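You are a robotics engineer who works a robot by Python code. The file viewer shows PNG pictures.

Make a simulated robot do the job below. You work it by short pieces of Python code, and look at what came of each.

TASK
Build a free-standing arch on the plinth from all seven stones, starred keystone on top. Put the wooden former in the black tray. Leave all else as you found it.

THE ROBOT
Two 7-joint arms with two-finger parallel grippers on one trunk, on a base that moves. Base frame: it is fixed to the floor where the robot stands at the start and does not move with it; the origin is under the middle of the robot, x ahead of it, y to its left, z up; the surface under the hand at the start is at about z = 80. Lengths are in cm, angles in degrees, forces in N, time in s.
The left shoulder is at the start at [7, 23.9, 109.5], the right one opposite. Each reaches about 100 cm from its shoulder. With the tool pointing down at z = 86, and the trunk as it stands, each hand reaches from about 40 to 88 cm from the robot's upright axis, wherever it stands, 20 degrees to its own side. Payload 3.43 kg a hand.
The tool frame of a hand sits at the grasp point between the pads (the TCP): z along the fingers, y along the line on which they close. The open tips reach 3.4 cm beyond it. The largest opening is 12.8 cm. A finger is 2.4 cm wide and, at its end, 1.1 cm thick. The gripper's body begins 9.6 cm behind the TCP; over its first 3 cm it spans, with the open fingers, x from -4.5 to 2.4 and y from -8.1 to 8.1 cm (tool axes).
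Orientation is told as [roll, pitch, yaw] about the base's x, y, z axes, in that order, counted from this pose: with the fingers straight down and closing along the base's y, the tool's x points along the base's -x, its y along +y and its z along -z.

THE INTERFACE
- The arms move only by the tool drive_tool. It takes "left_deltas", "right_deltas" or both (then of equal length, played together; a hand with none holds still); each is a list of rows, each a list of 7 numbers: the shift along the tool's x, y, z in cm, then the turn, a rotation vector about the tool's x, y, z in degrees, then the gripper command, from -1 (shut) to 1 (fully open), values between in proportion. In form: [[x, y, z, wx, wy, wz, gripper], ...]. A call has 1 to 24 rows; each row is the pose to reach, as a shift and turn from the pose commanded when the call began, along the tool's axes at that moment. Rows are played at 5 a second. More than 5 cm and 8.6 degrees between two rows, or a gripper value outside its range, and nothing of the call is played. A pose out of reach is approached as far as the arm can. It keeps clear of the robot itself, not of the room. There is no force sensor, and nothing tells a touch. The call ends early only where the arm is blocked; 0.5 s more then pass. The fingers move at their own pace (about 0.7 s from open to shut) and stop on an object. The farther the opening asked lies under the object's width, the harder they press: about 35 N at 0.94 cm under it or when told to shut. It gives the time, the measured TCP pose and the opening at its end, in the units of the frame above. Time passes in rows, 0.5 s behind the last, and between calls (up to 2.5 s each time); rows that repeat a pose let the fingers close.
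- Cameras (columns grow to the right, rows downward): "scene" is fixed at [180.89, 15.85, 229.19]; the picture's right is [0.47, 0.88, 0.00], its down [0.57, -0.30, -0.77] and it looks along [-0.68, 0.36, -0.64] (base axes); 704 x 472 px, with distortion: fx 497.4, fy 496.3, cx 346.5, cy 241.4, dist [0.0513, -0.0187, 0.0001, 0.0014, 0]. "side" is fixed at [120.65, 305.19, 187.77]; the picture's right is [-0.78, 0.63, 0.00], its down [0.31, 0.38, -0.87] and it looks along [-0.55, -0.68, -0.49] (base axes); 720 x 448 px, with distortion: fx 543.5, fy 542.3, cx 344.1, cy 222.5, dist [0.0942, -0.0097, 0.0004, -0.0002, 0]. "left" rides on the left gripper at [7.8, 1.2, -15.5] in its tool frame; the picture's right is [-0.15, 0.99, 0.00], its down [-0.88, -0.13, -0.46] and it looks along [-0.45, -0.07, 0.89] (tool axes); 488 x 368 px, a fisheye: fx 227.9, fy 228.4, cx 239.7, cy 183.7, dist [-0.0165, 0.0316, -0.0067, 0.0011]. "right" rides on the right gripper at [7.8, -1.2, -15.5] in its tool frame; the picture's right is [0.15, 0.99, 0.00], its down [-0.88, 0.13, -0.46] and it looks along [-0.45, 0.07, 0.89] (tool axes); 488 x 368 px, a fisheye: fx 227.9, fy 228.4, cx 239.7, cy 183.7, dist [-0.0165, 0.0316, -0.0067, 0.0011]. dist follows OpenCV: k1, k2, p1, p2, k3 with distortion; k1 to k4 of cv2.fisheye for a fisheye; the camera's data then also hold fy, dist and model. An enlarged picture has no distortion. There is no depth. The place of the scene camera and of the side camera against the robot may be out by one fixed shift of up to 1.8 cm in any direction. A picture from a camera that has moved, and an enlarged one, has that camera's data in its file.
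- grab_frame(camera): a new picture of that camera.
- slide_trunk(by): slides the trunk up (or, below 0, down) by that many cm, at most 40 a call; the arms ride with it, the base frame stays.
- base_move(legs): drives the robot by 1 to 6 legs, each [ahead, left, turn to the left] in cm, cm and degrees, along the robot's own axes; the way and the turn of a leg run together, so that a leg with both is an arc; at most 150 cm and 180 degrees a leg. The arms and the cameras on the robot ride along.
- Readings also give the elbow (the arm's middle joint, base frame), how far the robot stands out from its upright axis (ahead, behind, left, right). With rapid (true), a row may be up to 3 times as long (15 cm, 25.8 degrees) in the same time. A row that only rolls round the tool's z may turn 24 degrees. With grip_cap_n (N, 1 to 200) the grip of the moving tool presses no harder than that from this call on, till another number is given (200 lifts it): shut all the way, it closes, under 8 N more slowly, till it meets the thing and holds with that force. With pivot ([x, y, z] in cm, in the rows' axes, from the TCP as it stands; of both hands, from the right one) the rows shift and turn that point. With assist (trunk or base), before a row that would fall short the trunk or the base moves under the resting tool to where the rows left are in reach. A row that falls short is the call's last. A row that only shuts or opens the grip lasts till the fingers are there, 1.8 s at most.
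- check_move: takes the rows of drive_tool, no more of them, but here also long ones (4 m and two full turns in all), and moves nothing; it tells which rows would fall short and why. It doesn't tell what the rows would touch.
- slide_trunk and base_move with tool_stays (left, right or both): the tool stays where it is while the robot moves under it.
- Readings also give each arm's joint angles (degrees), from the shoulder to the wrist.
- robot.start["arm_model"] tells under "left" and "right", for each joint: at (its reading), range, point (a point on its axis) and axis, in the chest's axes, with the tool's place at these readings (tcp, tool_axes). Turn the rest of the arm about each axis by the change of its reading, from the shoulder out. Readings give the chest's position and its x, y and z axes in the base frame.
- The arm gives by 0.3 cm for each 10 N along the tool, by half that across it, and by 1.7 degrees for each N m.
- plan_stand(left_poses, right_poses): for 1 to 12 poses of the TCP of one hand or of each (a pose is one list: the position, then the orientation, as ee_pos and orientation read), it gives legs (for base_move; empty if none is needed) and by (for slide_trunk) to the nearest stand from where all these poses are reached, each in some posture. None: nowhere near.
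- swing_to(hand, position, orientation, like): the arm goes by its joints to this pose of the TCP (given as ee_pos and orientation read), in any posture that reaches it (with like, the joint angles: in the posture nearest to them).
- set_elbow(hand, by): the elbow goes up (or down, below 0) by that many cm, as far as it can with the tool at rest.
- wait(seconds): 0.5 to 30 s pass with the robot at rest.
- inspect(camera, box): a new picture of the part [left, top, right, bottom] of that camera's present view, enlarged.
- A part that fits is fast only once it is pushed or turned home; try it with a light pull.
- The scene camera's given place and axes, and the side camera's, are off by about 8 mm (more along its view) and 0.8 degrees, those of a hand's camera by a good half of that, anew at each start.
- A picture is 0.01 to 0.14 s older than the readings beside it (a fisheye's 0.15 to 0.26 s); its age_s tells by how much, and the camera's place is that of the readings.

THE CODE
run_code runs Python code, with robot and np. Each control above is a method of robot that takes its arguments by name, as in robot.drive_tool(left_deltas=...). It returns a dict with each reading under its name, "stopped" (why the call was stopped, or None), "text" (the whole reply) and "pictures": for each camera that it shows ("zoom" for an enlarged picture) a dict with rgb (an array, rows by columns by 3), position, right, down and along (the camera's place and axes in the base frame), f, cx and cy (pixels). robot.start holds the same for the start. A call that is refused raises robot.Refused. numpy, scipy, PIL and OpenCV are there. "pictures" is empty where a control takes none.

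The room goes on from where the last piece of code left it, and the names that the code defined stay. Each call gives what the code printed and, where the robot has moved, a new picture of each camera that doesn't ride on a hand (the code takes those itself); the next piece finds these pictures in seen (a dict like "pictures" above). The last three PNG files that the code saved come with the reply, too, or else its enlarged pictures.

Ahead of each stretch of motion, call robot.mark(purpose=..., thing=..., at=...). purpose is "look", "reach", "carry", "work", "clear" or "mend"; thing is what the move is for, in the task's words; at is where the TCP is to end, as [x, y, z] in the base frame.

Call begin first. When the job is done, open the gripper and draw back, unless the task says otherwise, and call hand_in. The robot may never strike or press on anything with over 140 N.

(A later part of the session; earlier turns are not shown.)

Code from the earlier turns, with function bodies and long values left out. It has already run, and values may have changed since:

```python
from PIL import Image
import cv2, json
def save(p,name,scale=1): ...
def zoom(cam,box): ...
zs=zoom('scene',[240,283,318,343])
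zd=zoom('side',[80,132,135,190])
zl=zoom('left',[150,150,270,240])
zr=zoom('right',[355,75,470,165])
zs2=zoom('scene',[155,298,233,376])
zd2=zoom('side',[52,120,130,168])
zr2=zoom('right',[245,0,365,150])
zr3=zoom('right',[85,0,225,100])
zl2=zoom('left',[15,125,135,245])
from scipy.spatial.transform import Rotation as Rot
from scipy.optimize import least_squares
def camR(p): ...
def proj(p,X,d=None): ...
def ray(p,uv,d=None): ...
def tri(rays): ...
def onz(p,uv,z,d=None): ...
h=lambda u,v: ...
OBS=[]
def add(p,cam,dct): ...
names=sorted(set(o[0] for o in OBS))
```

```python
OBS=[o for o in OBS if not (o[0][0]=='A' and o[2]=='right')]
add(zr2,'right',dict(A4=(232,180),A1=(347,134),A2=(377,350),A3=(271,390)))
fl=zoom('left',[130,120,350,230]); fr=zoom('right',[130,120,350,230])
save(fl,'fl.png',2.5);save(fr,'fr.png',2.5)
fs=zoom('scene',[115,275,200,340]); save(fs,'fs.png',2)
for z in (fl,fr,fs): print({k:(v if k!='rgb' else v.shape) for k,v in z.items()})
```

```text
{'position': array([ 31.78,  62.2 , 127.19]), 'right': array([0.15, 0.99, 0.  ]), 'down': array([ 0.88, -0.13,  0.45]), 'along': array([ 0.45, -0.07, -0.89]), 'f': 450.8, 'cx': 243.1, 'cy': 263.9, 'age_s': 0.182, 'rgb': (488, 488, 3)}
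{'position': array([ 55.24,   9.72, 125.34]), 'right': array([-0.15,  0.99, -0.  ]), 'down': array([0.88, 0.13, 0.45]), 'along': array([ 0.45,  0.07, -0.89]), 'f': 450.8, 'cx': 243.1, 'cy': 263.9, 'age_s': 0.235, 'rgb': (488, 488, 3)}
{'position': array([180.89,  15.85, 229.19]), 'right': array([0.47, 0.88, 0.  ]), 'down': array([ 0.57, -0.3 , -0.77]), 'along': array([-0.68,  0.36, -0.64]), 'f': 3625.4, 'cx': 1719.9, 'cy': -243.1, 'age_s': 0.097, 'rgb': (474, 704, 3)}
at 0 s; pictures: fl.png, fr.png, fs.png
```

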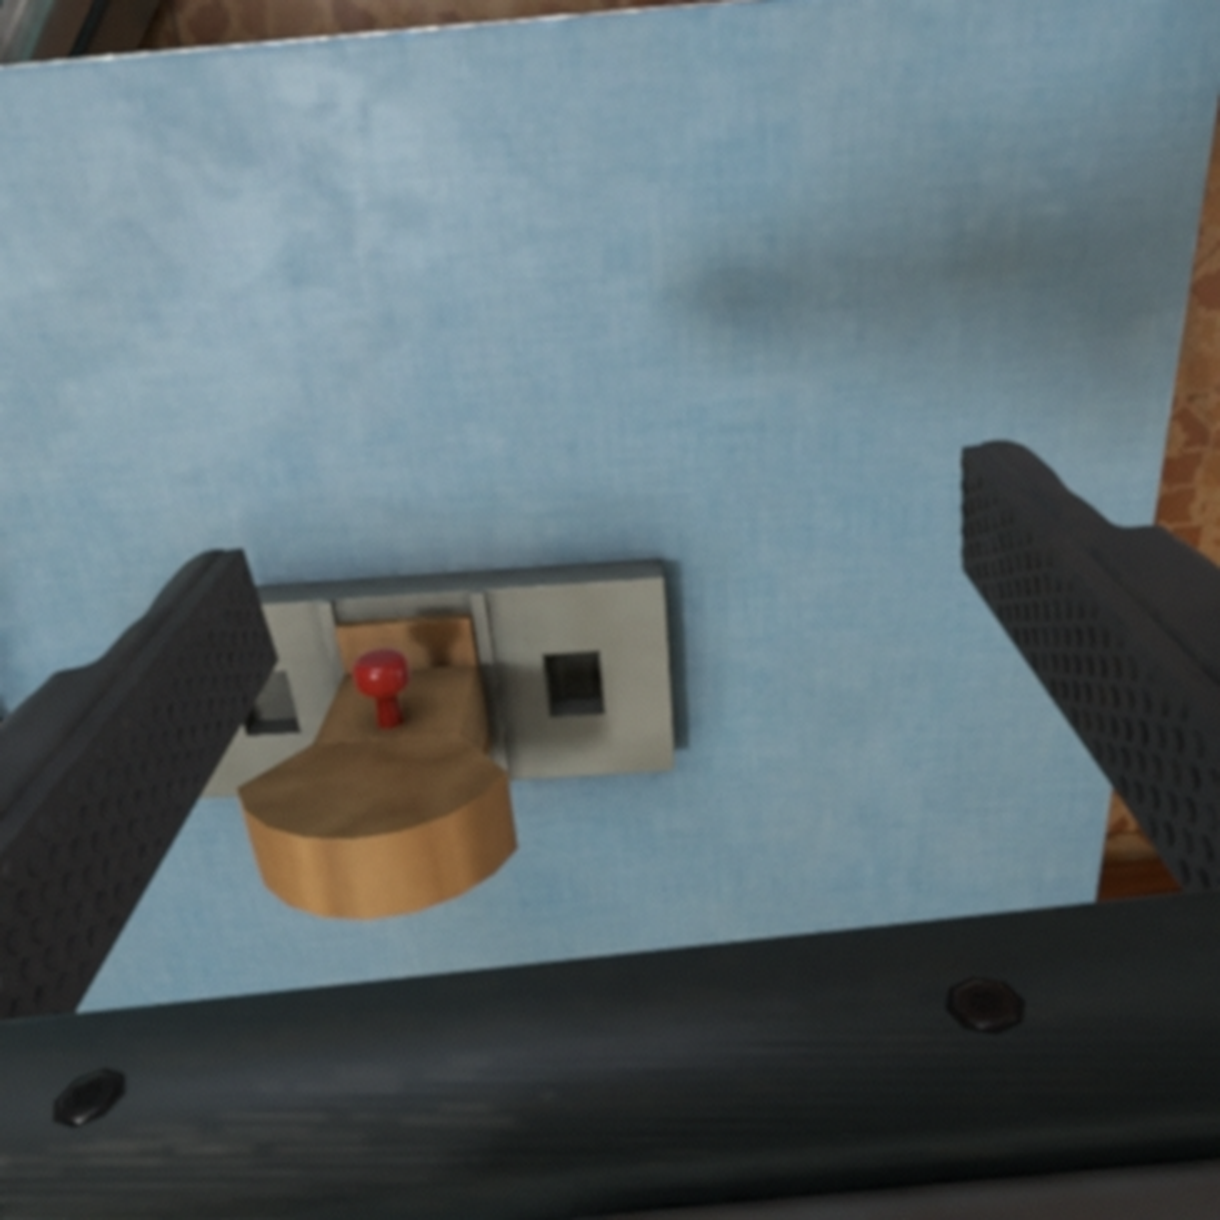

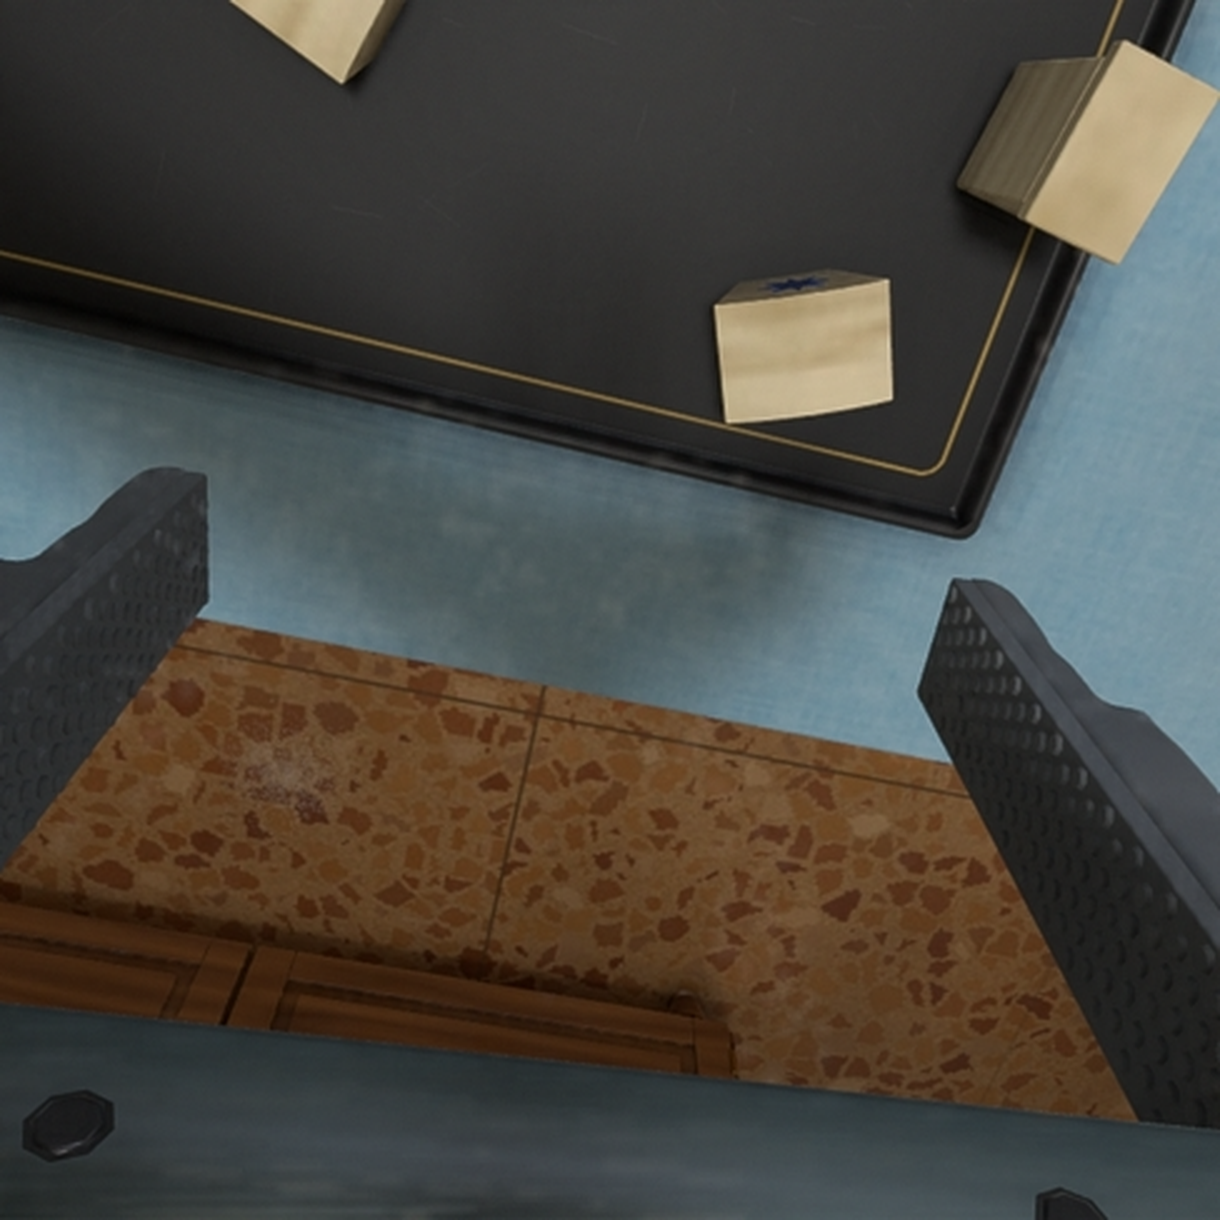

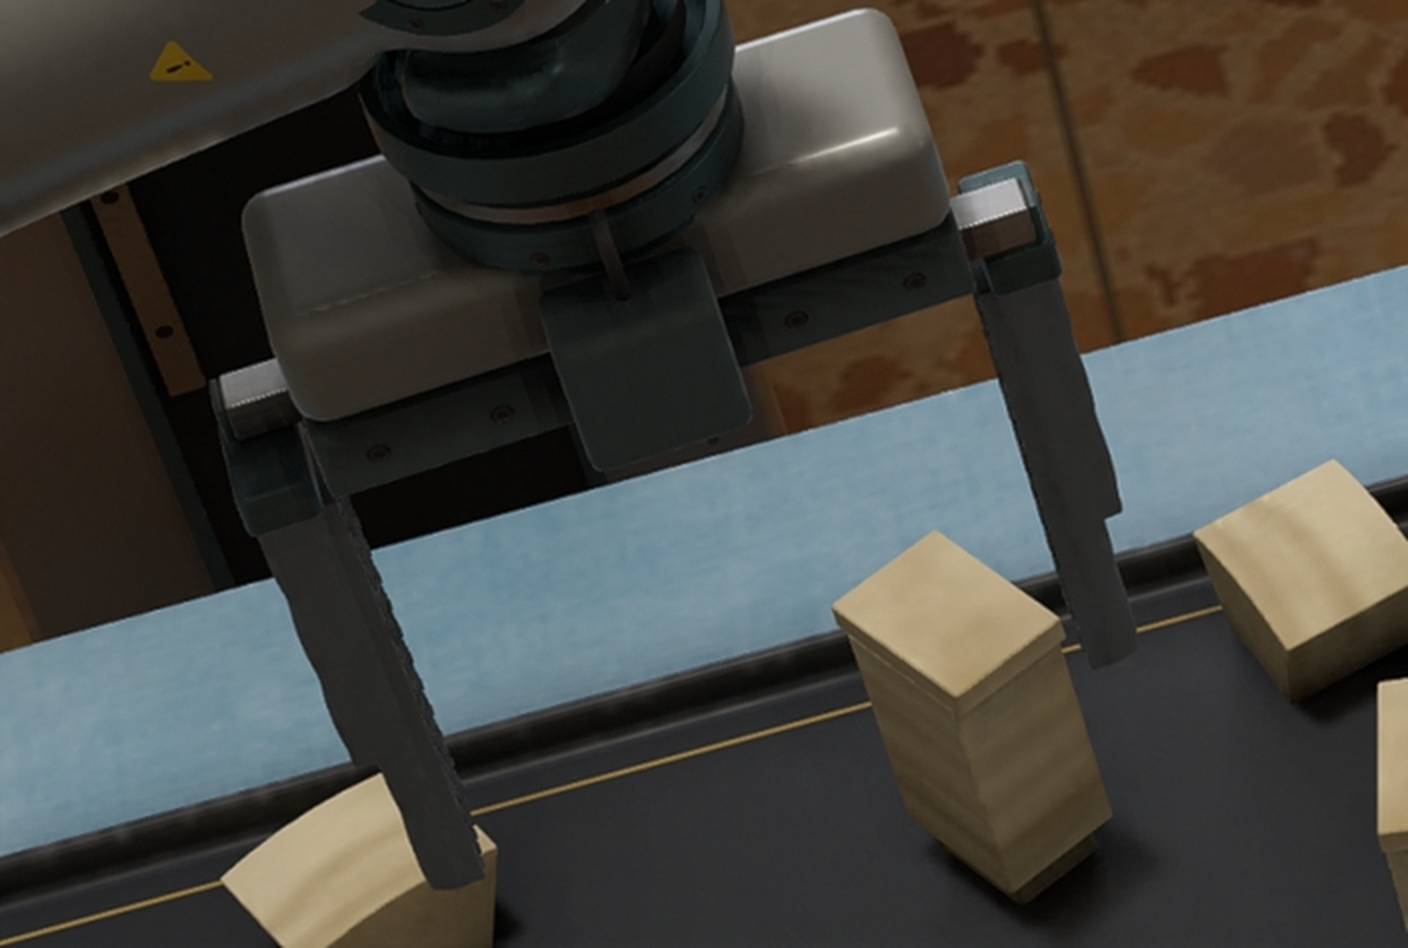

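```python
RT0=np.diag([-1.,1,-1])
def o2R(o): return Rot.from_euler('xyz',o,degrees=True).as_matrix()@RT0
def R2o(R): return Rot.from_matrix(R@RT0).as_euler('xyz',degrees=True)
def pose(r,hand): return np.array(r[hand+'_ee_pos'],float),o2R(r[hand+'_orientation'])
S=robot.start
KN=[]  # known 3D point observations
def addk(p,cam,X,uv,sig=1.5): KN.append((np.array(X,float),p,cam,uv,sig))
hs=lambda u,v,s:((u+.5)/s-.5,(v+.5)/s-.5)
pL,RL=pose(S,'left');pR,RR=pose(S,'right')
for t,uv in [((1.2,-6.4,3.4),(242,549)),((-1.2,-6.4,3.4),(277,660)),((1.2,6.4,3.4),(962,449)),((-1.2,6.4,3.4),(963,567))]:
    X=pL+RL@t; addk(fl,'left',X,hs(*uv,2.5)); print(proj(fl,X),hs(*uv,2.5))
for t,uv in [((1.2,-6.4,3.4),(206,474)),((-1.2,-6.4,3.4),(209,601)),((1.2,6.4,3.4),(952,578)),((-1.2,6.4,3.4),(918,692))]:
    X=pR+RR@t; addk(fr,'right',X,hs(*uv,2.5)); print(proj(fr,X),hs(*uv,2.5))
for t,uv in [((-1.2,-6.4,3.4),(483,878)),((-1.2,6.4,3.4),(1091,669))]:
    X=pR+RR@t; addk(fs,'scene',X,hs(*uv,2),3); print(proj(fs,X),hs(*uv,2))
CAMS=['scene','side','left','right']
def BA(OBS,KN,verbose=True):
    names=[n for n in sorted(set(o[0] for o in OBS)) if sum(o[0]==n for o in OBS)>1]
    ob=[o for o in OBS if o[0] in names]
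    X0=np.array([tri([ray(p,uv) for k,p,c,uv in ob if k==n]) for n in names])
    sg=np.array([[1.3,1.3,1.6,.6,.6,.6]]*2+[[.3,.3,.4,.35,.35,.35]]*2)
    def res(v):
        D=v[:24].reshape(4,6);X=v[24:].reshape(-1,3);r=[(D/sg).ravel()]
        for k,p,c,uv in ob: r.append((proj(p,X[names.index(k)],D[CAMS.index(c)])[0]-uv)/0.8)
        for Xk,p,c,uv,s in KN: r.append((proj(p,Xk,D[CAMS.index(c)])[0]-uv)/s)
        return np.concatenate(r)
    s=least_squares(res,np.r_[np.zeros(24),X0.ravel()],loss='soft_l1')
    D=s.x[:24].reshape(4,6);X=s.x[24:].reshape(-1,3)
    if verbose:
        print(D)
        for n,x in zip(names,X): print(n,x,[round(float(np.linalg.norm(proj(p,x,D[CAMS.index(c)])[0]-uv)),1) for k,p,c,uv in ob if k==n])
        for Xk,p,c,uv,sg_ in KN: print(c,proj(p,Xk,D[CAMS.index(c)])[0]-uv)
    return dict(zip(CAMS,D)),dict(zip(names,X))
D,PT=BA(OBS,KN)
```

```text
[[100.83 219.55]] (96.5, 219.3)
[[115.49 266.38]] (110.5, 263.7)
[[388.21 178.61]] (384.5, 179.3)
[[388.34 229.55]] (384.9, 226.5)
[[ 98.94 179.52]] (82.1, 189.3)
[[ 98.82 230.44]] (83.3, 240.1)
[[386.49 220.07]] (380.5, 230.9)
[[371.8  266.86]] (366.9, 276.5)
[[191.1  492.05]] (241.25, 438.75)
[[494.12 382.43]] (545.25, 334.25)
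[[-0.99  0.49 -1.31 -0.21 -0.35 -0.88]
 [ 0.34  1.41  0.31 -0.01  0.21  0.04]
 [ 0.35 -0.18 -0.02 -0.69 -0.46  0.03]
 [ 0.42 -0.45  0.65  0.13  0.12  0.18]]
A1 [41.71 15.21 89.53] [0.3, 0.2]
A2 [46.14 17.39 89.5 ] [0.2, 0.2]
A3 [47.54 14.48 89.52] [0.1, 0.2]
A4 [43.04 12.32 89.36] [0.2, 0.2]
B1 [51.85 23.96 89.6 ] [0.3, 0.3]
B2 [52.64 27.11 89.49] [0.3, 0.4]
B3 [57.42 25.83 89.5 ] [0.3, 0.4]
B4 [56.62 22.69 89.58] [0.1, 0.1]
Fa [53.4  44.84 91.77] [0.5, 0.4, 0.2]
Fb [54.17 55.14 91.81] [0.8, 0.7]
Fc [57.61 54.84 91.8 ] [0.4, 0.5, 0.2]
Fd [56.9  44.59 91.85] [0.0, 0.0]
K1 [61.1  14.86 84.31] [0.0, 0.1]
K2 [59.4  20.57 84.36] [0.3, 0.6]
K3 [63.38 21.72 84.37] [0.0, 0.1]
K4 [65.1  16.04 84.38] [0.2, 0.3]
Nb [53.95 52.95 88.84] [0.0, 0.0]
Nc [57.46 52.67 88.92] [0.6, 0.7]
Pa [49.78 38.71 81.95] [0.1, 0.2]
Pb [51.4  61.65 81.98] [0.2, 0.7, 0.5, 0.4]
Pb0 [51.48 61.66 79.67] [0.7, 0.8]
Pc [61.33 60.91 82.06] [0.3, 0.5, 0.3, 0.4]
Pc0 [61.38 60.92 79.76] [0.3, 0.3]
Pd [59.69 37.99 82.06] [0.4, 0.5, 0.7]
Pd0 [59.71 38.04 79.77] [0.1, 0.2]
S1a [53.29 41.53 82.01] [0.1, 0.1]
S1b [53.43 44.13 82.  ] [0.2, 0.6, 0.8]
S1c [56.73 43.85 82.03] [0.2, 0.4, 0.4]
S1d [56.55 41.26 82.  ] [0.3, 0.5, 0.4]
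S2a [54.3  55.82 82.03] [0.3, 0.3, 0.4]
S2b [54.52 58.39 82.05] [0.3, 0.6, 0.4]
S2c [57.81 58.14 82.06] [0.1, 0.5, 0.5]
S2d [57.61 55.56 82.04] [0.3, 0.3, 0.4]
V11 [38.65 21.4  83.24] [0.1, 0.1]
V12 [37.74 25.4  83.32] [0.1, 0.1]
V13 [42.98 26.6  83.38] [0.1, 0.1]
V14 [43.96 22.55 83.47] [0.4, 0.5]
knob [51.43 50.14 87.6 ] [0.1, 0.3, 0.6]
left [ 0.48 -1.02]
left [1.64 1.09]
left [-0.34 -2.36]
left [-0.32  1.4 ]
right [ 0.4 -0.5]
right [0.02 0.88]
right [-0.18 -1.4 ]
right [-1.27  0.81]
scene [ 2.5  -2.36]
scene [-2.11 -0.79]
at 0 s; pictures: none, as the robot has not moved
```

```python
from scipy.spatial import ConvexHull
from scipy.ndimage import map_coordinates, gaussian_filter
import copy
# ---------- shapes (local: x depth, y along span, z up) ----------
def box(x0,x1,y0,y1,z0,z1,which='all'):
    V=np.array([[x,y,z] for x in(x0,x1) for y in(y0,y1) for z in(z0,z1)],float)
    E=[(0,1),(2,3),(4,5),(6,7),(0,2),(1,3),(4,6),(5,7),(0,4),(1,5),(2,6),(3,7)]
    if which=='notop': E=[e for e in E if not(e[0]%2 and e[1]%2)]
    if which=='nobot': E=[e for e in E if (e[0]%2 or e[1]%2)]
    return V,[(V[a],V[b]) for a,b in E]
def wedge(ri,ro,ha,d):
    # origin at the mid-radius point 7.16 on the centre line; z radial
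    a=np.radians(np.linspace(-ha,ha,7));E=[];V=[]
    for x in(-d/2,d/2):
        I=np.stack([np.full(7,x),ri*np.sin(a),ri*np.cos(a)-7.16],1);O=np.stack([np.full(7,x),ro*np.sin(a),ro*np.cos(a)-7.16],1)
        E+=[(I[i],I[i+1]) for i in range(6)]+[(O[i],O[i+1]) for i in range(6)]+[(I[0],O[0]),(I[6],O[6])]
        V+=[I[0],I[6],*O]
    V=np.array(V)
    for i in (0,1,2,8): E.append((V[i],V[i+9]))
    return [V],E
def shape(kind,P):
    g=lambda k:P[k]
    if kind=='vous': ri,ro,ha,d=g('sv'); return wedge(ri,ro,ha,d)
    if kind=='key': ri,ro,ha,d=g('sk'); return wedge(ri,ro,ha,d)
    if kind=='pier':  # origin at centre of the top
        cw,cd,ch,bw,bd,H,tw,td,th=g('sp')
        a=box(-cd/2,cd/2,-cw/2,cw/2,-ch,0);b=box(-bd/2,bd/2,-bw/2,bw/2,-H,-ch,'notop');c=box(-td/2,td/2,-tw/2,tw/2,-H-th,-H,'notop')
        return [a[0],b[0],c[0]],a[1]+b[1]+c[1]
    if kind=='plinth': # origin centre of top
        Lx,Ly,T,sy,sw,sd,ri_,ro_,rh=g('sl')
        a=box(-Lx/2,Lx/2,-Ly/2,Ly/2,-T,0);E=a[1];Hs=[a[0]]
        for s in(-1,1):
            c=[np.array([x*sd/2,s*sy+y*sw/2,0]) for x,y in((-1,-1),(-1,1),(1,1),(1,-1))]
            E+=[(c[i],c[(i+1)%4]) for i in range(4)]
            r=box(-Lx/2,Lx/2,min(s*ri_,s*ro_),max(s*ri_,s*ro_),0,rh,'nobot');Hs.append(r[0])
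        return Hs,E
    if kind=='former': # origin at the bottom of the foot, under the head's centre
        R,zc,a0,d,nw,nz,fw,f0,f1,fh=g('sf')
        a=np.radians(np.linspace(a0,180-a0,NF+1));E=[];V=[]
        for x in(-d/2,d/2):
            O=np.stack([np.full(NF+1,x),R*np.cos(a),zc+R*np.sin(a)],1);n1=np.array([x,nw/2,nz]);n2=np.array([x,-nw/2,nz])
            E+=[(O[i],O[i+1]) for i in range(NF)]+[(O[0],n1),(O[-1],n2)];V+=[*O,n1,n2]
        V=np.array(V);m=NF+3
        E+=[(V[0],V[m]),(V[NF],V[NF+m])]
        b=box(-d/2,d/2,-nw/2,nw/2,fh,nz);c=box(f0,f1,-fw/2,fw/2,0,fh)
        kn=box(-5,-d/2,-1.1,1.1,4.5,6.7)
        return [V,b[0],c[0],kn[0]],E+b[1][:4]+c[1]
NF=10
def T6(v): return np.array(v[:3],float),Rot.from_euler('xyz',v[3:6],degrees=True).as_matrix()
def to6(p,R): return np.r_[p,Rot.from_matrix(R).as_euler('xyz',degrees=True)]
KIND=dict(A='pier',B='pier',K='key',V1='vous',V2='vous',V3='vous',V4='vous',PL='plinth',F='former')
def hand_hulls(r,hand):
    p,R=pose(r,hand);w=r[hand+'_opening']/2;H=[]
    for s in(-1,1):
        H.append(box(-1.35,1.35,min(s*(w-.1),s*(w+1.3)),max(s*(w-.1),s*(w+1.3)),-1,3.55)[0])
        H.append(box(-1.5,1.5,min(s*(w-.1),s*(w+2.1)),max(s*(w-.1),s*(w+2.1)),-9.8,0)[0])
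    H.append(box(-4.5,2.6,-8.3,8.3,-14.5,-8.8)[0])
    return [p+V@R.T for V in H]
def hits(C,X,V):
    eq=ConvexHull(V).equations;n=eq[:,:3];b=eq[:,3]+0.025
    f0=C@n.T+b;dd=(X-C)@n.T
    with np.errstate(divide='ignore',invalid='ignore'): t=-f0/dd
    tin=np.where(dd<0,t,-np.inf).max(1);tout=np.where(dd>0,t,np.inf).min(1)
    return (tin<tout)&(tin<1-0.04/np.linalg.norm(X-C,axis=1))&(tout>0)
VIEWS=[]
def mkview(p,cam,r,objs,stop,name=None):
    # objs: object name -> name of its pose parameter
    im=p['rgb'].astype(np.float32)
    v=dict(p=p,cam=cam,r=r,objs=dict(objs),stop=stop,im=gaussian_filter(im,(0.8,0.8,0)),name=name)
    v['R']=camR(p);v['C']=np.array(p['position'],float);return v
def campose(v,P):
    d=P['c_'+v['cam']];R=v['R'];C=v['C']+R@d[:3];R=R@Rot.from_rotvec(np.radians(d[3:6])).as_matrix()
    k='e_%s_%s'%(v['cam'],v['stop'])
    if k in P:
        e=P[k];t=np.array(v['r'][v['cam']+'_ee_pos']);Q=Rot.from_rotvec(np.radians(e[3:6])).as_matrix()
        C=t+e[:3]+Q@(C-t);R=Q@R
    return C,R
def vproj(v,P,X,cp=None):
    C,R=cp or campose(v,P);Y=(np.atleast_2d(X)-C)@R;p=v['p']
    return np.stack([p['f']*Y[:,0]/Y[:,2]+p['cx'],p['f']*Y[:,1]/Y[:,2]+p['cy']],1)
def vray(v,P,uv):
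    C,R=campose(v,P);p=v['p'];d=R@np.array([(uv[0]-p['cx'])/p['f'],(uv[1]-p['cy'])/p['f'],1]);return C,d/np.linalg.norm(d)
def geom(P):
    out={}
    for k in set(KIND.values()):
        H,E=shape(k,P);out[k]=(H,np.array(E))
    return out
def samples(v,P,G,step=5):
    cp=campose(v,P);C=cp[0];Hs=[];hh,ww=v['im'].shape[:2]
    for o,pn in v['objs'].items():
        t,R=T6(P[pn]);Hs+=[t+V@R.T for V in G[KIND[o]][0]]
    for hand in('left','right'): Hs+=hand_hulls(v['r'],hand)
    out=[]
    for o,pn in v['objs'].items():
        t,R=T6(P[pn]);E=G[KIND[o]][1];W=E@R.T+t
        if (((W.reshape(-1,3)-C)@cp[1][:,2])<1).any(): continue
        a=vproj(v,P,W[:,0],cp);b=vproj(v,P,W[:,1],cp);L=np.linalg.norm(b-a,axis=1);ei=[];ts=[]
        for i in range(len(E)):
            n=int(min(L[i]/step,60))
            if L[i]<3: continue
            n=max(n,1);ei+=[i]*n;ts+=list((np.arange(n)+.5)/n)
        if not ei: continue
        ei=np.array(ei);ts=np.array(ts);X=W[ei,0]+(W[ei,1]-W[ei,0])*ts[:,None];uv=vproj(v,P,X,cp)
        ok=(uv[:,0]>6)&(uv[:,0]<ww-7)&(uv[:,1]>6)&(uv[:,1]<hh-7)
        if not ok.any(): continue
        ei,ts,X,uv=ei[ok],ts[ok],X[ok],uv[ok];ok=np.ones(len(ei),bool)
        for V in Hs: ok&=~hits(C,X,V)
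        if not ok.any(): continue
        tg=(b-a)[ei]/L[ei,None]
        out.append(dict(o=o,pn=pn,ei=ei[ok],ts=ts[ok],uv=uv[ok],tg=tg[ok]))
    return out
def search(v,s,win,thr=2.5):
    uv,tg=s['uv'],s['tg'];nr=np.stack([-tg[:,1],tg[:,0]],1);k=np.arange(-win-1,win+1.01,0.5)
    prof=0
    for dt in(-2,-1,0,1,2):
        Q=uv[:,None]+nr[:,None]*k[None,:,None]+tg[:,None]*dt
        prof=prof+np.stack([map_coordinates(v['im'][...,c],[Q[...,1],Q[...,0]],order=1,mode='nearest') for c in range(3)],-1)/5
    g=np.linalg.norm(prof[:,2:]-prof[:,:-2],axis=-1);kk=k[1:-1]
    pk=np.zeros_like(g,bool);pk[:,1:-1]=(g[:,1:-1]>=g[:,:-2])&(g[:,1:-1]>g[:,2:])
    sc=np.where(pk&(g>thr),np.sqrt(g)*np.exp(-.5*(kk/(0.7*win))**2),0);j=sc.argmax(1);i=np.arange(len(j));ok=sc[i,j]>0
    j=np.clip(j,1,g.shape[1]-2);den=g[i,j-1]-2*g[i,j]+g[i,j+1];off=kk[j]+0.25*(g[i,j-1]-g[i,j+1])/np.where(den==0,-1,den)
    return dict(o=s['o'],pn=s['pn'],ei=s['ei'][ok],ts=s['ts'][ok],m=(uv+nr*off[:,None])[ok],nr=nr[ok],w=np.clip(g[i,j][ok]/12,.3,1))
def fit(views,P,free,prior={},wins=(6,4,2.5,2),extra=None,verbose=True,only=None):
    # free: name -> list of indices; prior: name -> (mean, sigma)
    idx=[(k,i) for k,I in free.items() for i in I];shp=any(k[0]=='s' for k in free)
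    def put(x):
        Q={k:(np.array(a,float) if k in free else a) for k,a in P.items()}
        for (k,i),val in zip(idx,x): Q[k][i]=val
        return Q
    x=np.array([P[k][i] for k,i in idx],float)
    for win in wins:
        Q=put(x);G0=geom(Q);M=[[search(v,s,win) for s in samples(v,Q,G0) if only is None or s['o'] in only] for v in views]
        def parts(x):
            Q=put(x);G=geom(Q) if shp else G0;r=[];TT={}
            for v,ms in zip(views,M):
                cp=campose(v,Q)
                for m in ms:
                    if m['pn'] not in TT: TT[m['pn']]=T6(Q[m['pn']])
                    t,R=TT[m['pn']];E=G[KIND[m['o']]][1][m['ei']];X=(E[:,0]+(E[:,1]-E[:,0])*m['ts'][:,None])@R.T+t
                    r.append(((vproj(v,Q,X,cp)-m['m'])*m['nr']).sum(1))
            pr=[((Q[k]-np.array(mu))/np.array(sg)) for k,(mu,sg) in prior.items()]
            if extra: pr.append(extra(Q))
            return r,(np.concatenate(pr) if pr else np.zeros(0))
        w0=np.concatenate([m['w'] for ms in M for m in ms])
        r,pr=parts(x);r=np.concatenate(r);f0=np.r_[r,pr];J=np.zeros((len(f0),len(x)))
        for j in range(len(x)):
            y=x.copy();y[j]+=1e-3;a,b=parts(y);J[:,j]=(np.r_[np.concatenate(a),b]-f0)/1e-3
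        dx=np.zeros(len(x));n=len(r)
        for it in range(8):
            e=f0+J@dx;w=np.r_[w0/np.sqrt(1+(e[:n]/(0.25*win))**2)/1.5,np.ones(len(pr))]
            A=J*w[:,None];Hh=A.T@A+1e-3*np.eye(len(x));dx=-np.linalg.solve(Hh,A.T@(f0*w))
        x=x+dx
    Q=put(x);sd=np.sqrt(np.diag(np.linalg.inv(Hh)))
    if verbose:
        r,_=parts(x);i=0
        for v,ms in zip(views,M):
            txt=''
            for m in ms:
                if len(r[i]): txt+=' %s:%d/%.2f'%(m['o'],len(r[i]),np.median(abs(r[i])))
                i+=1
            print(v['name'],txt)
        for k in free: print(k,Q[k],'+-',np.array([s for (kk,i),s in zip(idx,sd) if kk==k]))
    return Q
def overlay(v,P,name,scale=2):
    im=cv2.resize(v['p']['rgb'],None,fx=scale,fy=scale,interpolation=cv2.INTER_CUBIC).copy()
    for s in samples(v,P,geom(P),step=4):
        for u in s['uv']: cv2.circle(im,(int(round(((u[0]+.5)*scale-.5)*8)),int(round(((u[1]+.5)*scale-.5)*8))),8,(255,0,0),-1,cv2.LINE_AA,3)
    Image.fromarray(im).save(name)
P={'c_'+k:D[k].copy() for k in CAMS}
P['sv']=np.array([5.56,8.76,18,4.12]);P['sk']=np.array([5.56,9.65,18,4.12])
P['sp']=np.array([3.25,4.95,0.9,3.2,4.12,8.2,2.3,3.0,1.2]);P['sl']=np.array([10,23,2.3,7.16,2.6,3.3,2.65,3.15,0.3]);P['sf']=np.array([5.4,8.1,18,3.5,5,6.85,5,-4.2,2.4,0.5])
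def from4(c):
    # corners in order, first edge along the depth
    c=np.array(c);m=c.mean(0);d=(c[1]-c[0])+(c[2]-c[3]);return m,np.degrees(np.arctan2(d[1],d[0]))
for n,c in dict(A=['A1','A2','A3','A4'],B=['B1','B4','B3','B2']).items():
    m,y=from4([PT[k] for k in c]);P[n]=np.r_[m,0,0,y]
m,y=from4([PT[k] for k in['K1','K4','K3','K2']]);P['K']=np.r_[m[:2],m[2]-(9.65*.951-7.16),0,0,y]
m,y=from4([PT[k] for k in['V11','V12','V13','V14']]);P['V1']=np.r_[m[:2],m[2]-(8.76*.951-7.16),0,0,y]
for n,c in dict(V2=[(667,156),(716,336),(875,292),(837,104)],V3=[(790,588),(889,669),(817,802),(720,729)],V4=[(291,553),(408,638),(359,773),(246,697)]).items():
    c=[onz(zr3,h(*u),83.35,D['right']) for u in c];print(n,[round(np.linalg.norm(c[i]-c[(i+1)%4]),2) for i in range(4)])
    m,y=from4(c);P[n]=np.r_[m[:2],P['V1'][2],0,0,y]
P['PL']=np.array([55.55,49.82,82.03,0,0,-4.1]);P['F']=np.array([55.52,49.85,82.03,0,0,-4.1])
for k in KIND: print(k,P[k])
ALL={k:k for k in KIND}
zs3=zoom('scene',[70,320,170,398]);zd3=zoom('side',[50,115,140,180])
V0=[mkview(p,c,S,ALL,0,n) for p,c,n in[(zs,'scene','zs'),(zs2,'scene','zs2'),(zs3,'scene','zs3'),(zd,'side','zd'),(zd2,'side','zd2'),(zl,'left','zl'),(zl2,'left','zl2'),(zr,'right','zr'),(zr2,'right','zr2'),(zr3,'right','zr3')]]
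overlay(V0[0],P,'o1.png');overlay(V0[4],P,'o2.png');overlay(V0[1],P,'o3.png')
```

```text
V2 [np.float64(4.15), np.float64(5.32), np.float64(4.18), np.float64(5.38)]
V3 [np.float64(4.12), np.float64(5.33), np.float64(4.17), np.float64(5.34)]
V4 [np.float64(4.15), np.float64(5.33), np.float64(4.18), np.float64(5.35)]
A [44.61 14.85 89.48  0.    0.   25.89]
B [ 54.63  24.9   89.54   0.     0.   -14.92]
K [62.25 18.3  82.34  0.    0.   16.26]
V1 [ 40.83  23.99  82.18   0.     0.   103.19]
V2 [40.34 -0.31 82.18  0.    0.   19.97]
V3 [52.85  1.05 82.18  0.    0.   62.53]
V4 [ 54.42 -16.24  82.18   0.     0.    62.03]
PL [55.55 49.82 82.03  0.    0.   -4.1 ]
F [55.52 49.85 82.03  0.    0.   -4.1 ]
at 0 s; pictures: o1.png, o2.png, o3.png
```

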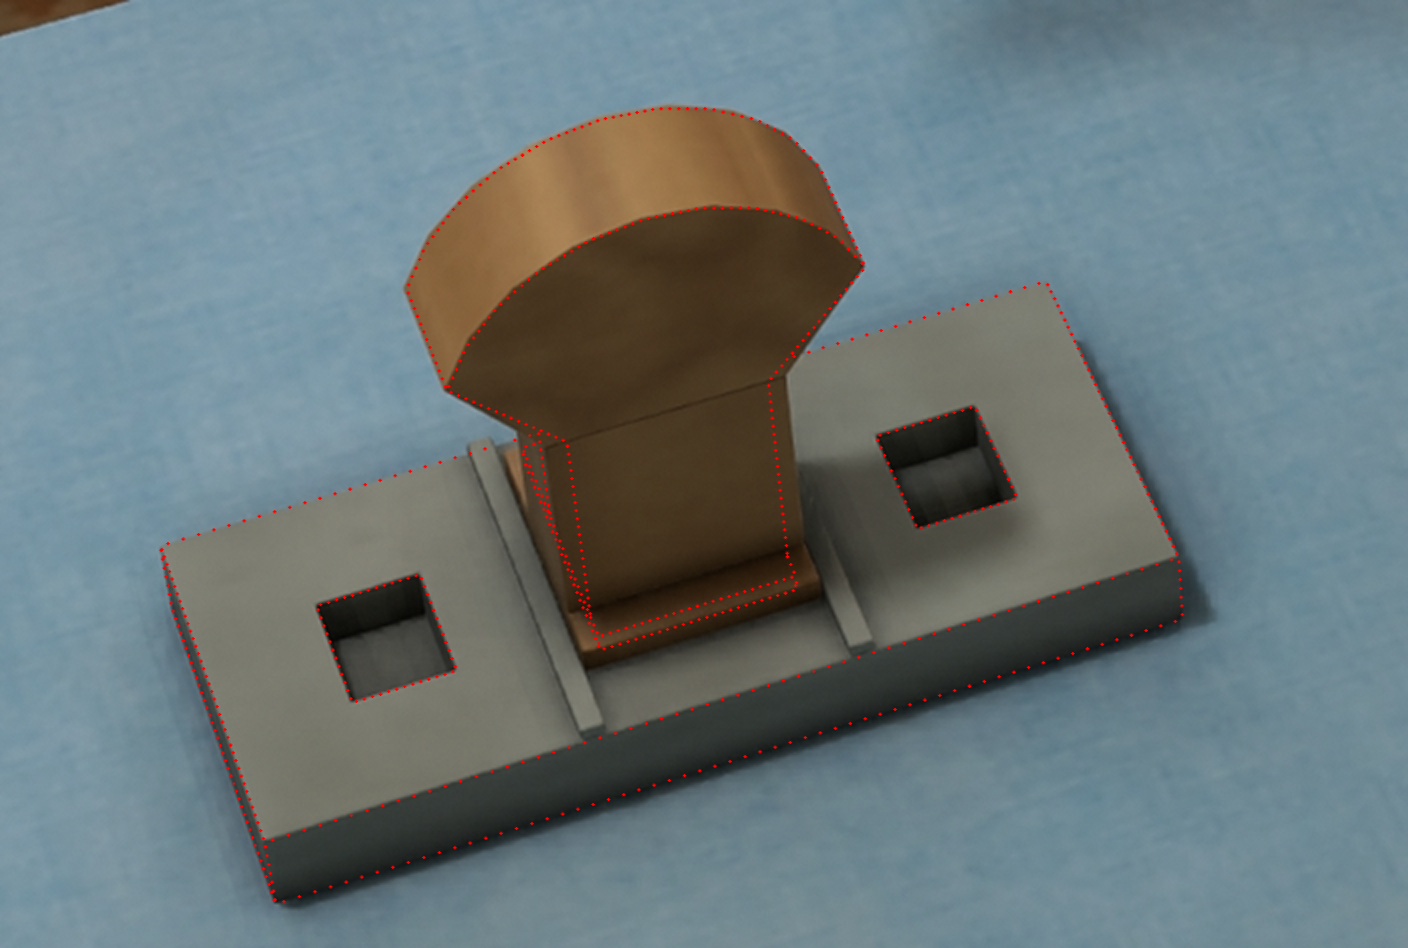

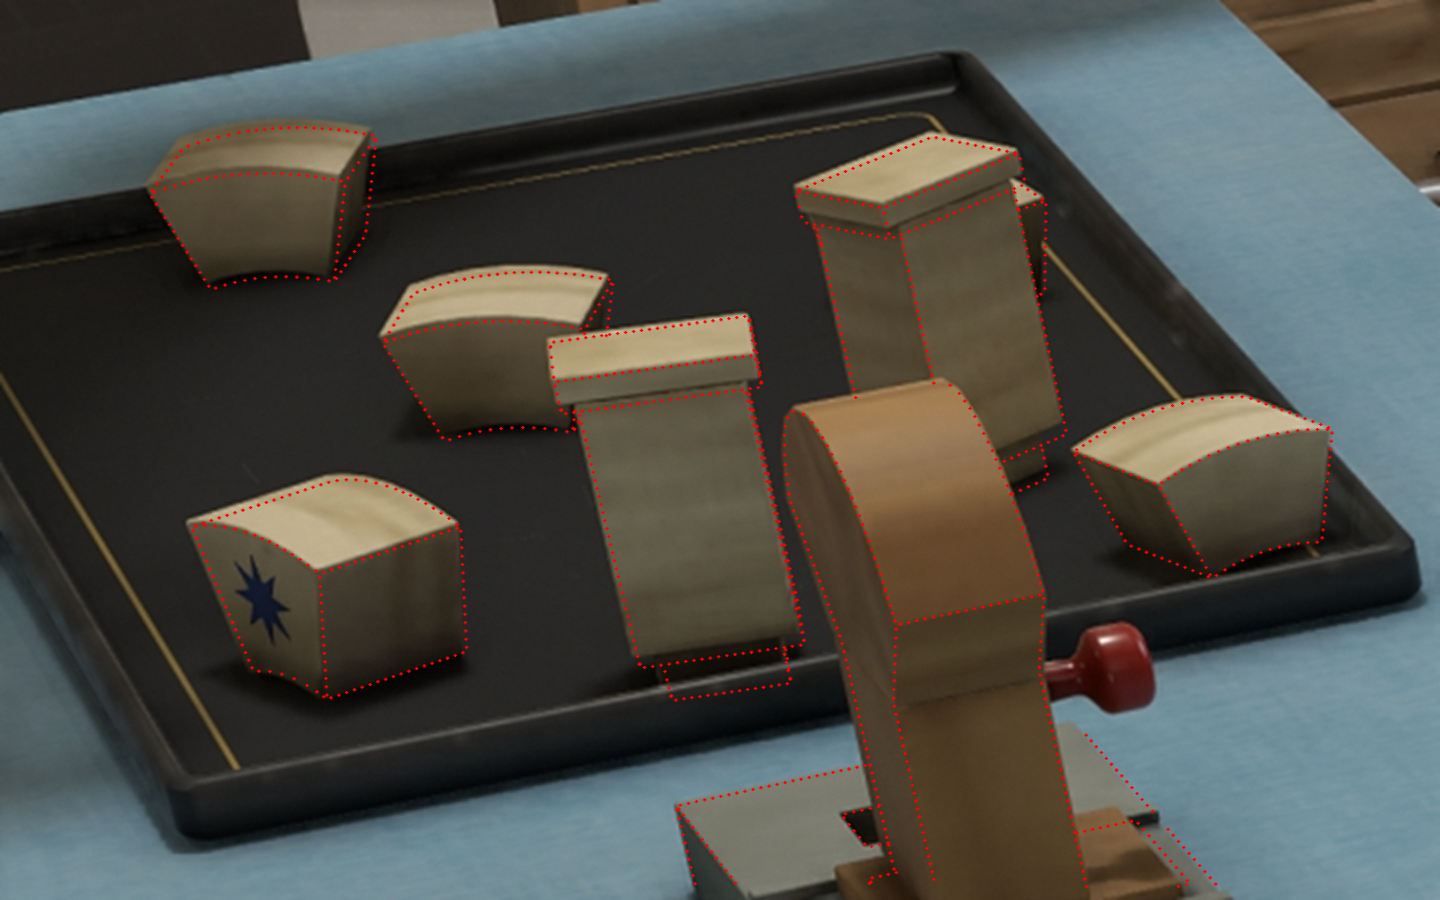

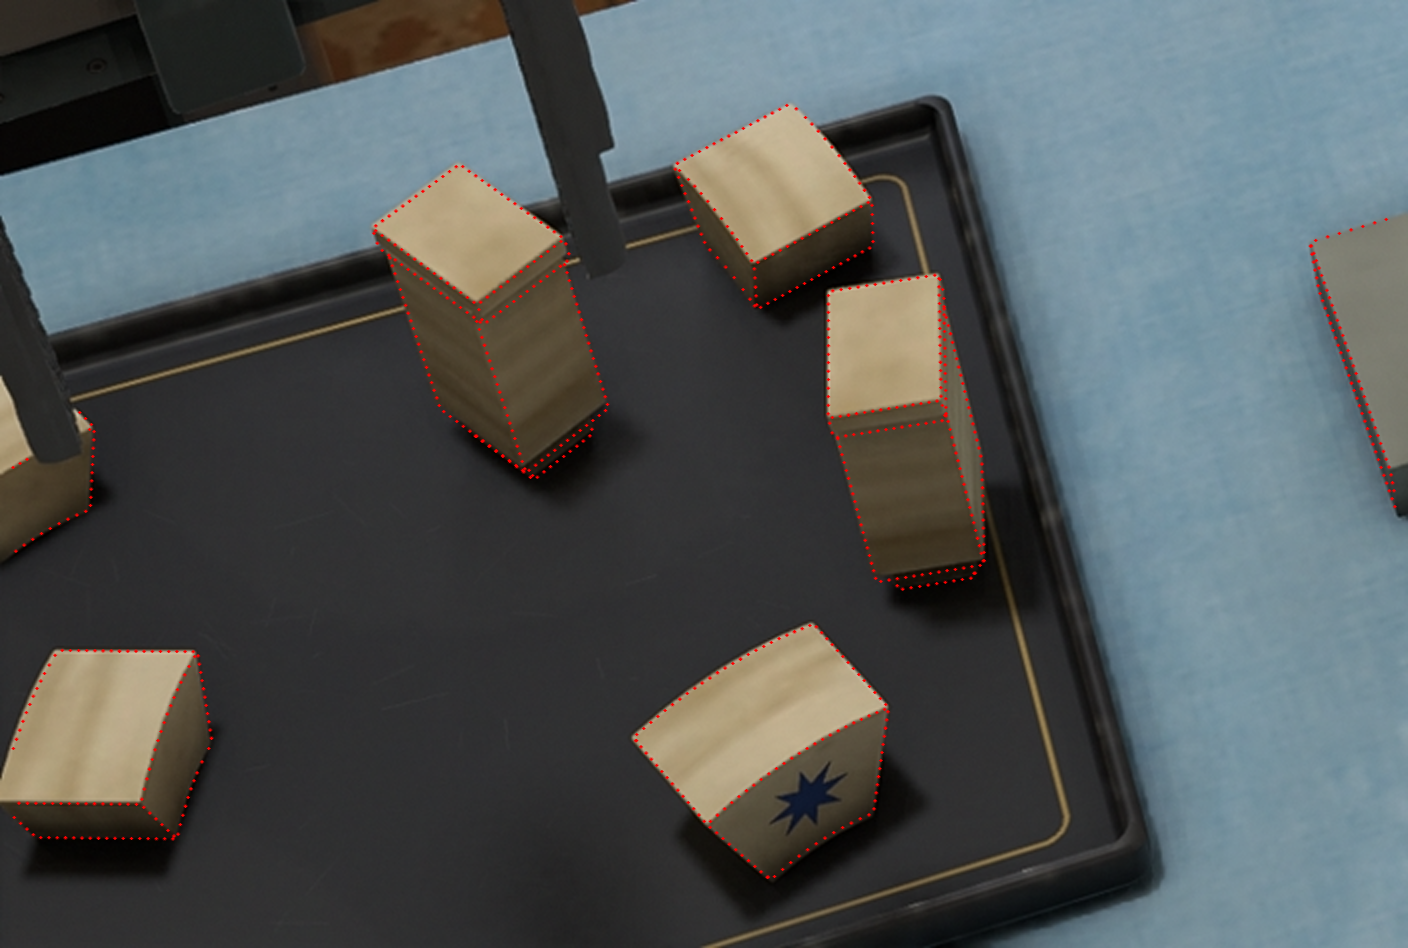

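```python
P['sf']=np.array([5.42,8.1,18,3.5,5.7,6.85,5.7,-4.5,2.7,0.6]);P['sp']=np.array([3.25,4.95,0.7,3.2,4.12,8.0,2.3,3.0,1.3]);P['sl'][6:8]=[3.05,3.55]
def fingers(Q):
    return np.concatenate([(proj(p,X,Q['c_'+c])[0]-uv)/s for X,p,c,uv,s in KN])
def bottoms(Q):
    z=[Q[k][2]-Q['sp'][5]-Q['sp'][8] for k in 'AB']+[Q[k][2]-7.16+Q['sv'][0]*np.cos(np.radians(Q['sv'][2])) for k in('V1','V2','V3','V4')]+[Q['K'][2]-7.16+Q['sk'][0]*np.cos(np.radians(Q['sk'][2]))]
    return np.array(z)
def extra0(Q):
    z=bottoms(Q);return np.r_[fingers(Q),(z-z.mean())/0.02,(Q['F'][2]-Q['PL'][2])/0.01]
CP={'c_scene':(np.zeros(6),[1.3,1.3,1.6,.6,.6,.6]),'c_side':(np.zeros(6),[1.3,1.3,1.6,.6,.6,.6]),'c_left':(np.zeros(6),[.3,.3,.4,.35,.35,.35]),'c_right':(np.zeros(6),[.3,.3,.4,.35,.35,.35])}
free={k:[0,1,2,5] for k in KIND};free.update({k:range(6) for k in CP});free.update(sv=range(4),sk=range(4),sp=range(9),sl=range(6),sf=range(10))
P1=fit(V0,P,free,CP,wins=(6,5,4,3,2.5,2),extra=extra0)
print(bottoms(P1))
overlay(V0[3],P1,'o1.png');overlay(V0[4],P1,'o2.png');overlay(V0[8],P1,'o3.png')
```

```text
zs  PL:342/0.12 F:281/0.28
zs2  A:152/0.19 B:148/0.16 K:89/0.08 V1:81/0.09 V2:20/0.14 V3:84/0.12 PL:60/0.07
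zs3  A:61/0.40 V2:62/0.07 V3:92/0.14 V4:101/0.13
zd  A:51/0.31 B:158/0.23 K:92/0.14 V1:73/0.22 V2:4/0.24 V3:55/0.21 V4:16/0.08 PL:228/0.19 F:185/0.27
zd2  A:145/0.23 B:195/0.27 K:113/0.23 V1:91/0.19 V2:18/0.24 V3:80/0.21 V4:93/0.13 PL:66/0.29 F:170/0.24
zl  PL:229/0.17 F:198/0.36
zl2  A:111/0.25 B:59/0.35 K:7/0.39 V1:53/0.23 V2:60/0.30 V3:54/0.34 V4:58/0.30
zr  V1:8/0.09 PL:156/0.14 F:157/0.35
zr2  A:134/0.15 B:106/0.20 K:54/0.06 V1:80/0.10 PL:129/0.10 F:31/0.38
zr3  V2:82/0.07 V3:60/0.05 V4:69/0.16
A [44.51 14.81 89.52  0.    0.   25.91] +- [0.04 0.03 0.06 0.26]
B [ 54.55  24.9   89.52   0.     0.   -14.79] +- [0.04 0.03 0.06 0.23]
K [62.17 18.29 82.17  0.    0.   16.62] +- [0.04 0.03 0.23 0.27]
V1 [ 40.72  23.96  82.22   0.     0.   103.15] +- [0.04 0.03 0.12 0.28]
V2 [40.24 -0.37 82.22  0.    0.   19.79] +- [0.05 0.05 0.13 0.32]
V3 [52.78  0.99 82.22  0.    0.   62.87] +- [0.05 0.04 0.13 0.25]
V4 [ 54.38 -16.3   82.22   0.     0.    62.07] +- [0.06 0.06 0.13 0.28]
PL [55.4  49.83 81.99  0.    0.   -4.05] +- [0.05 0.03 0.07 0.07]
F [55.41 49.84 81.99  0.    0.   -3.96] +- [0.04 0.03 0.07 0.1 ]
c_scene [-0.56  0.98 -1.34 -0.04 -0.48 -0.87] +- [0.24 0.21 0.16 0.06 0.07 0.05]
c_side [ 0.04  1.16  0.12  0.08  0.35 -0.3 ] +- [0.32 0.19 0.33 0.04 0.06 0.05]
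c_left [ 0.37 -0.07 -0.11 -0.41 -0.5  -0.14] +- [0.04 0.05 0.07 0.08 0.05 0.06]
c_right [ 0.41 -0.41  0.65  0.28  0.17  0.13] +- [0.04 0.04 0.06 0.07 0.05 0.06]
sv [ 5.48  8.72 18.03  4.19] +- [0.1  0.1  0.23 0.01]
sk [ 5.53  9.78 17.94  4.19] +- [0.22 0.21 0.43 0.02]
sp [3.27 4.99 0.69 3.24 4.21 7.95 2.34 3.2  1.3 ] +- [0.02 0.02 0.01 0.02 0.02 0.02 0.06 0.05 0.02]
sl [ 9.99 23.04  2.32  7.17  2.61  3.33  3.05  3.55  0.3 ] +- [0.01 0.02 0.03 0.01 0.02 0.02]
sf [ 5.44  8.08 18.32  3.58  5.96  6.89  6.03 -4.61  2.98  0.75] +- [0.02 0.04 0.42 0.01 0.03 0.06 0.02 0.03 0.02 0.02]
[80.27 80.27 80.27 80.27 80.27 80.27 80.26]
at 0 s; pictures: o1.png, o2.png, o3.png
```

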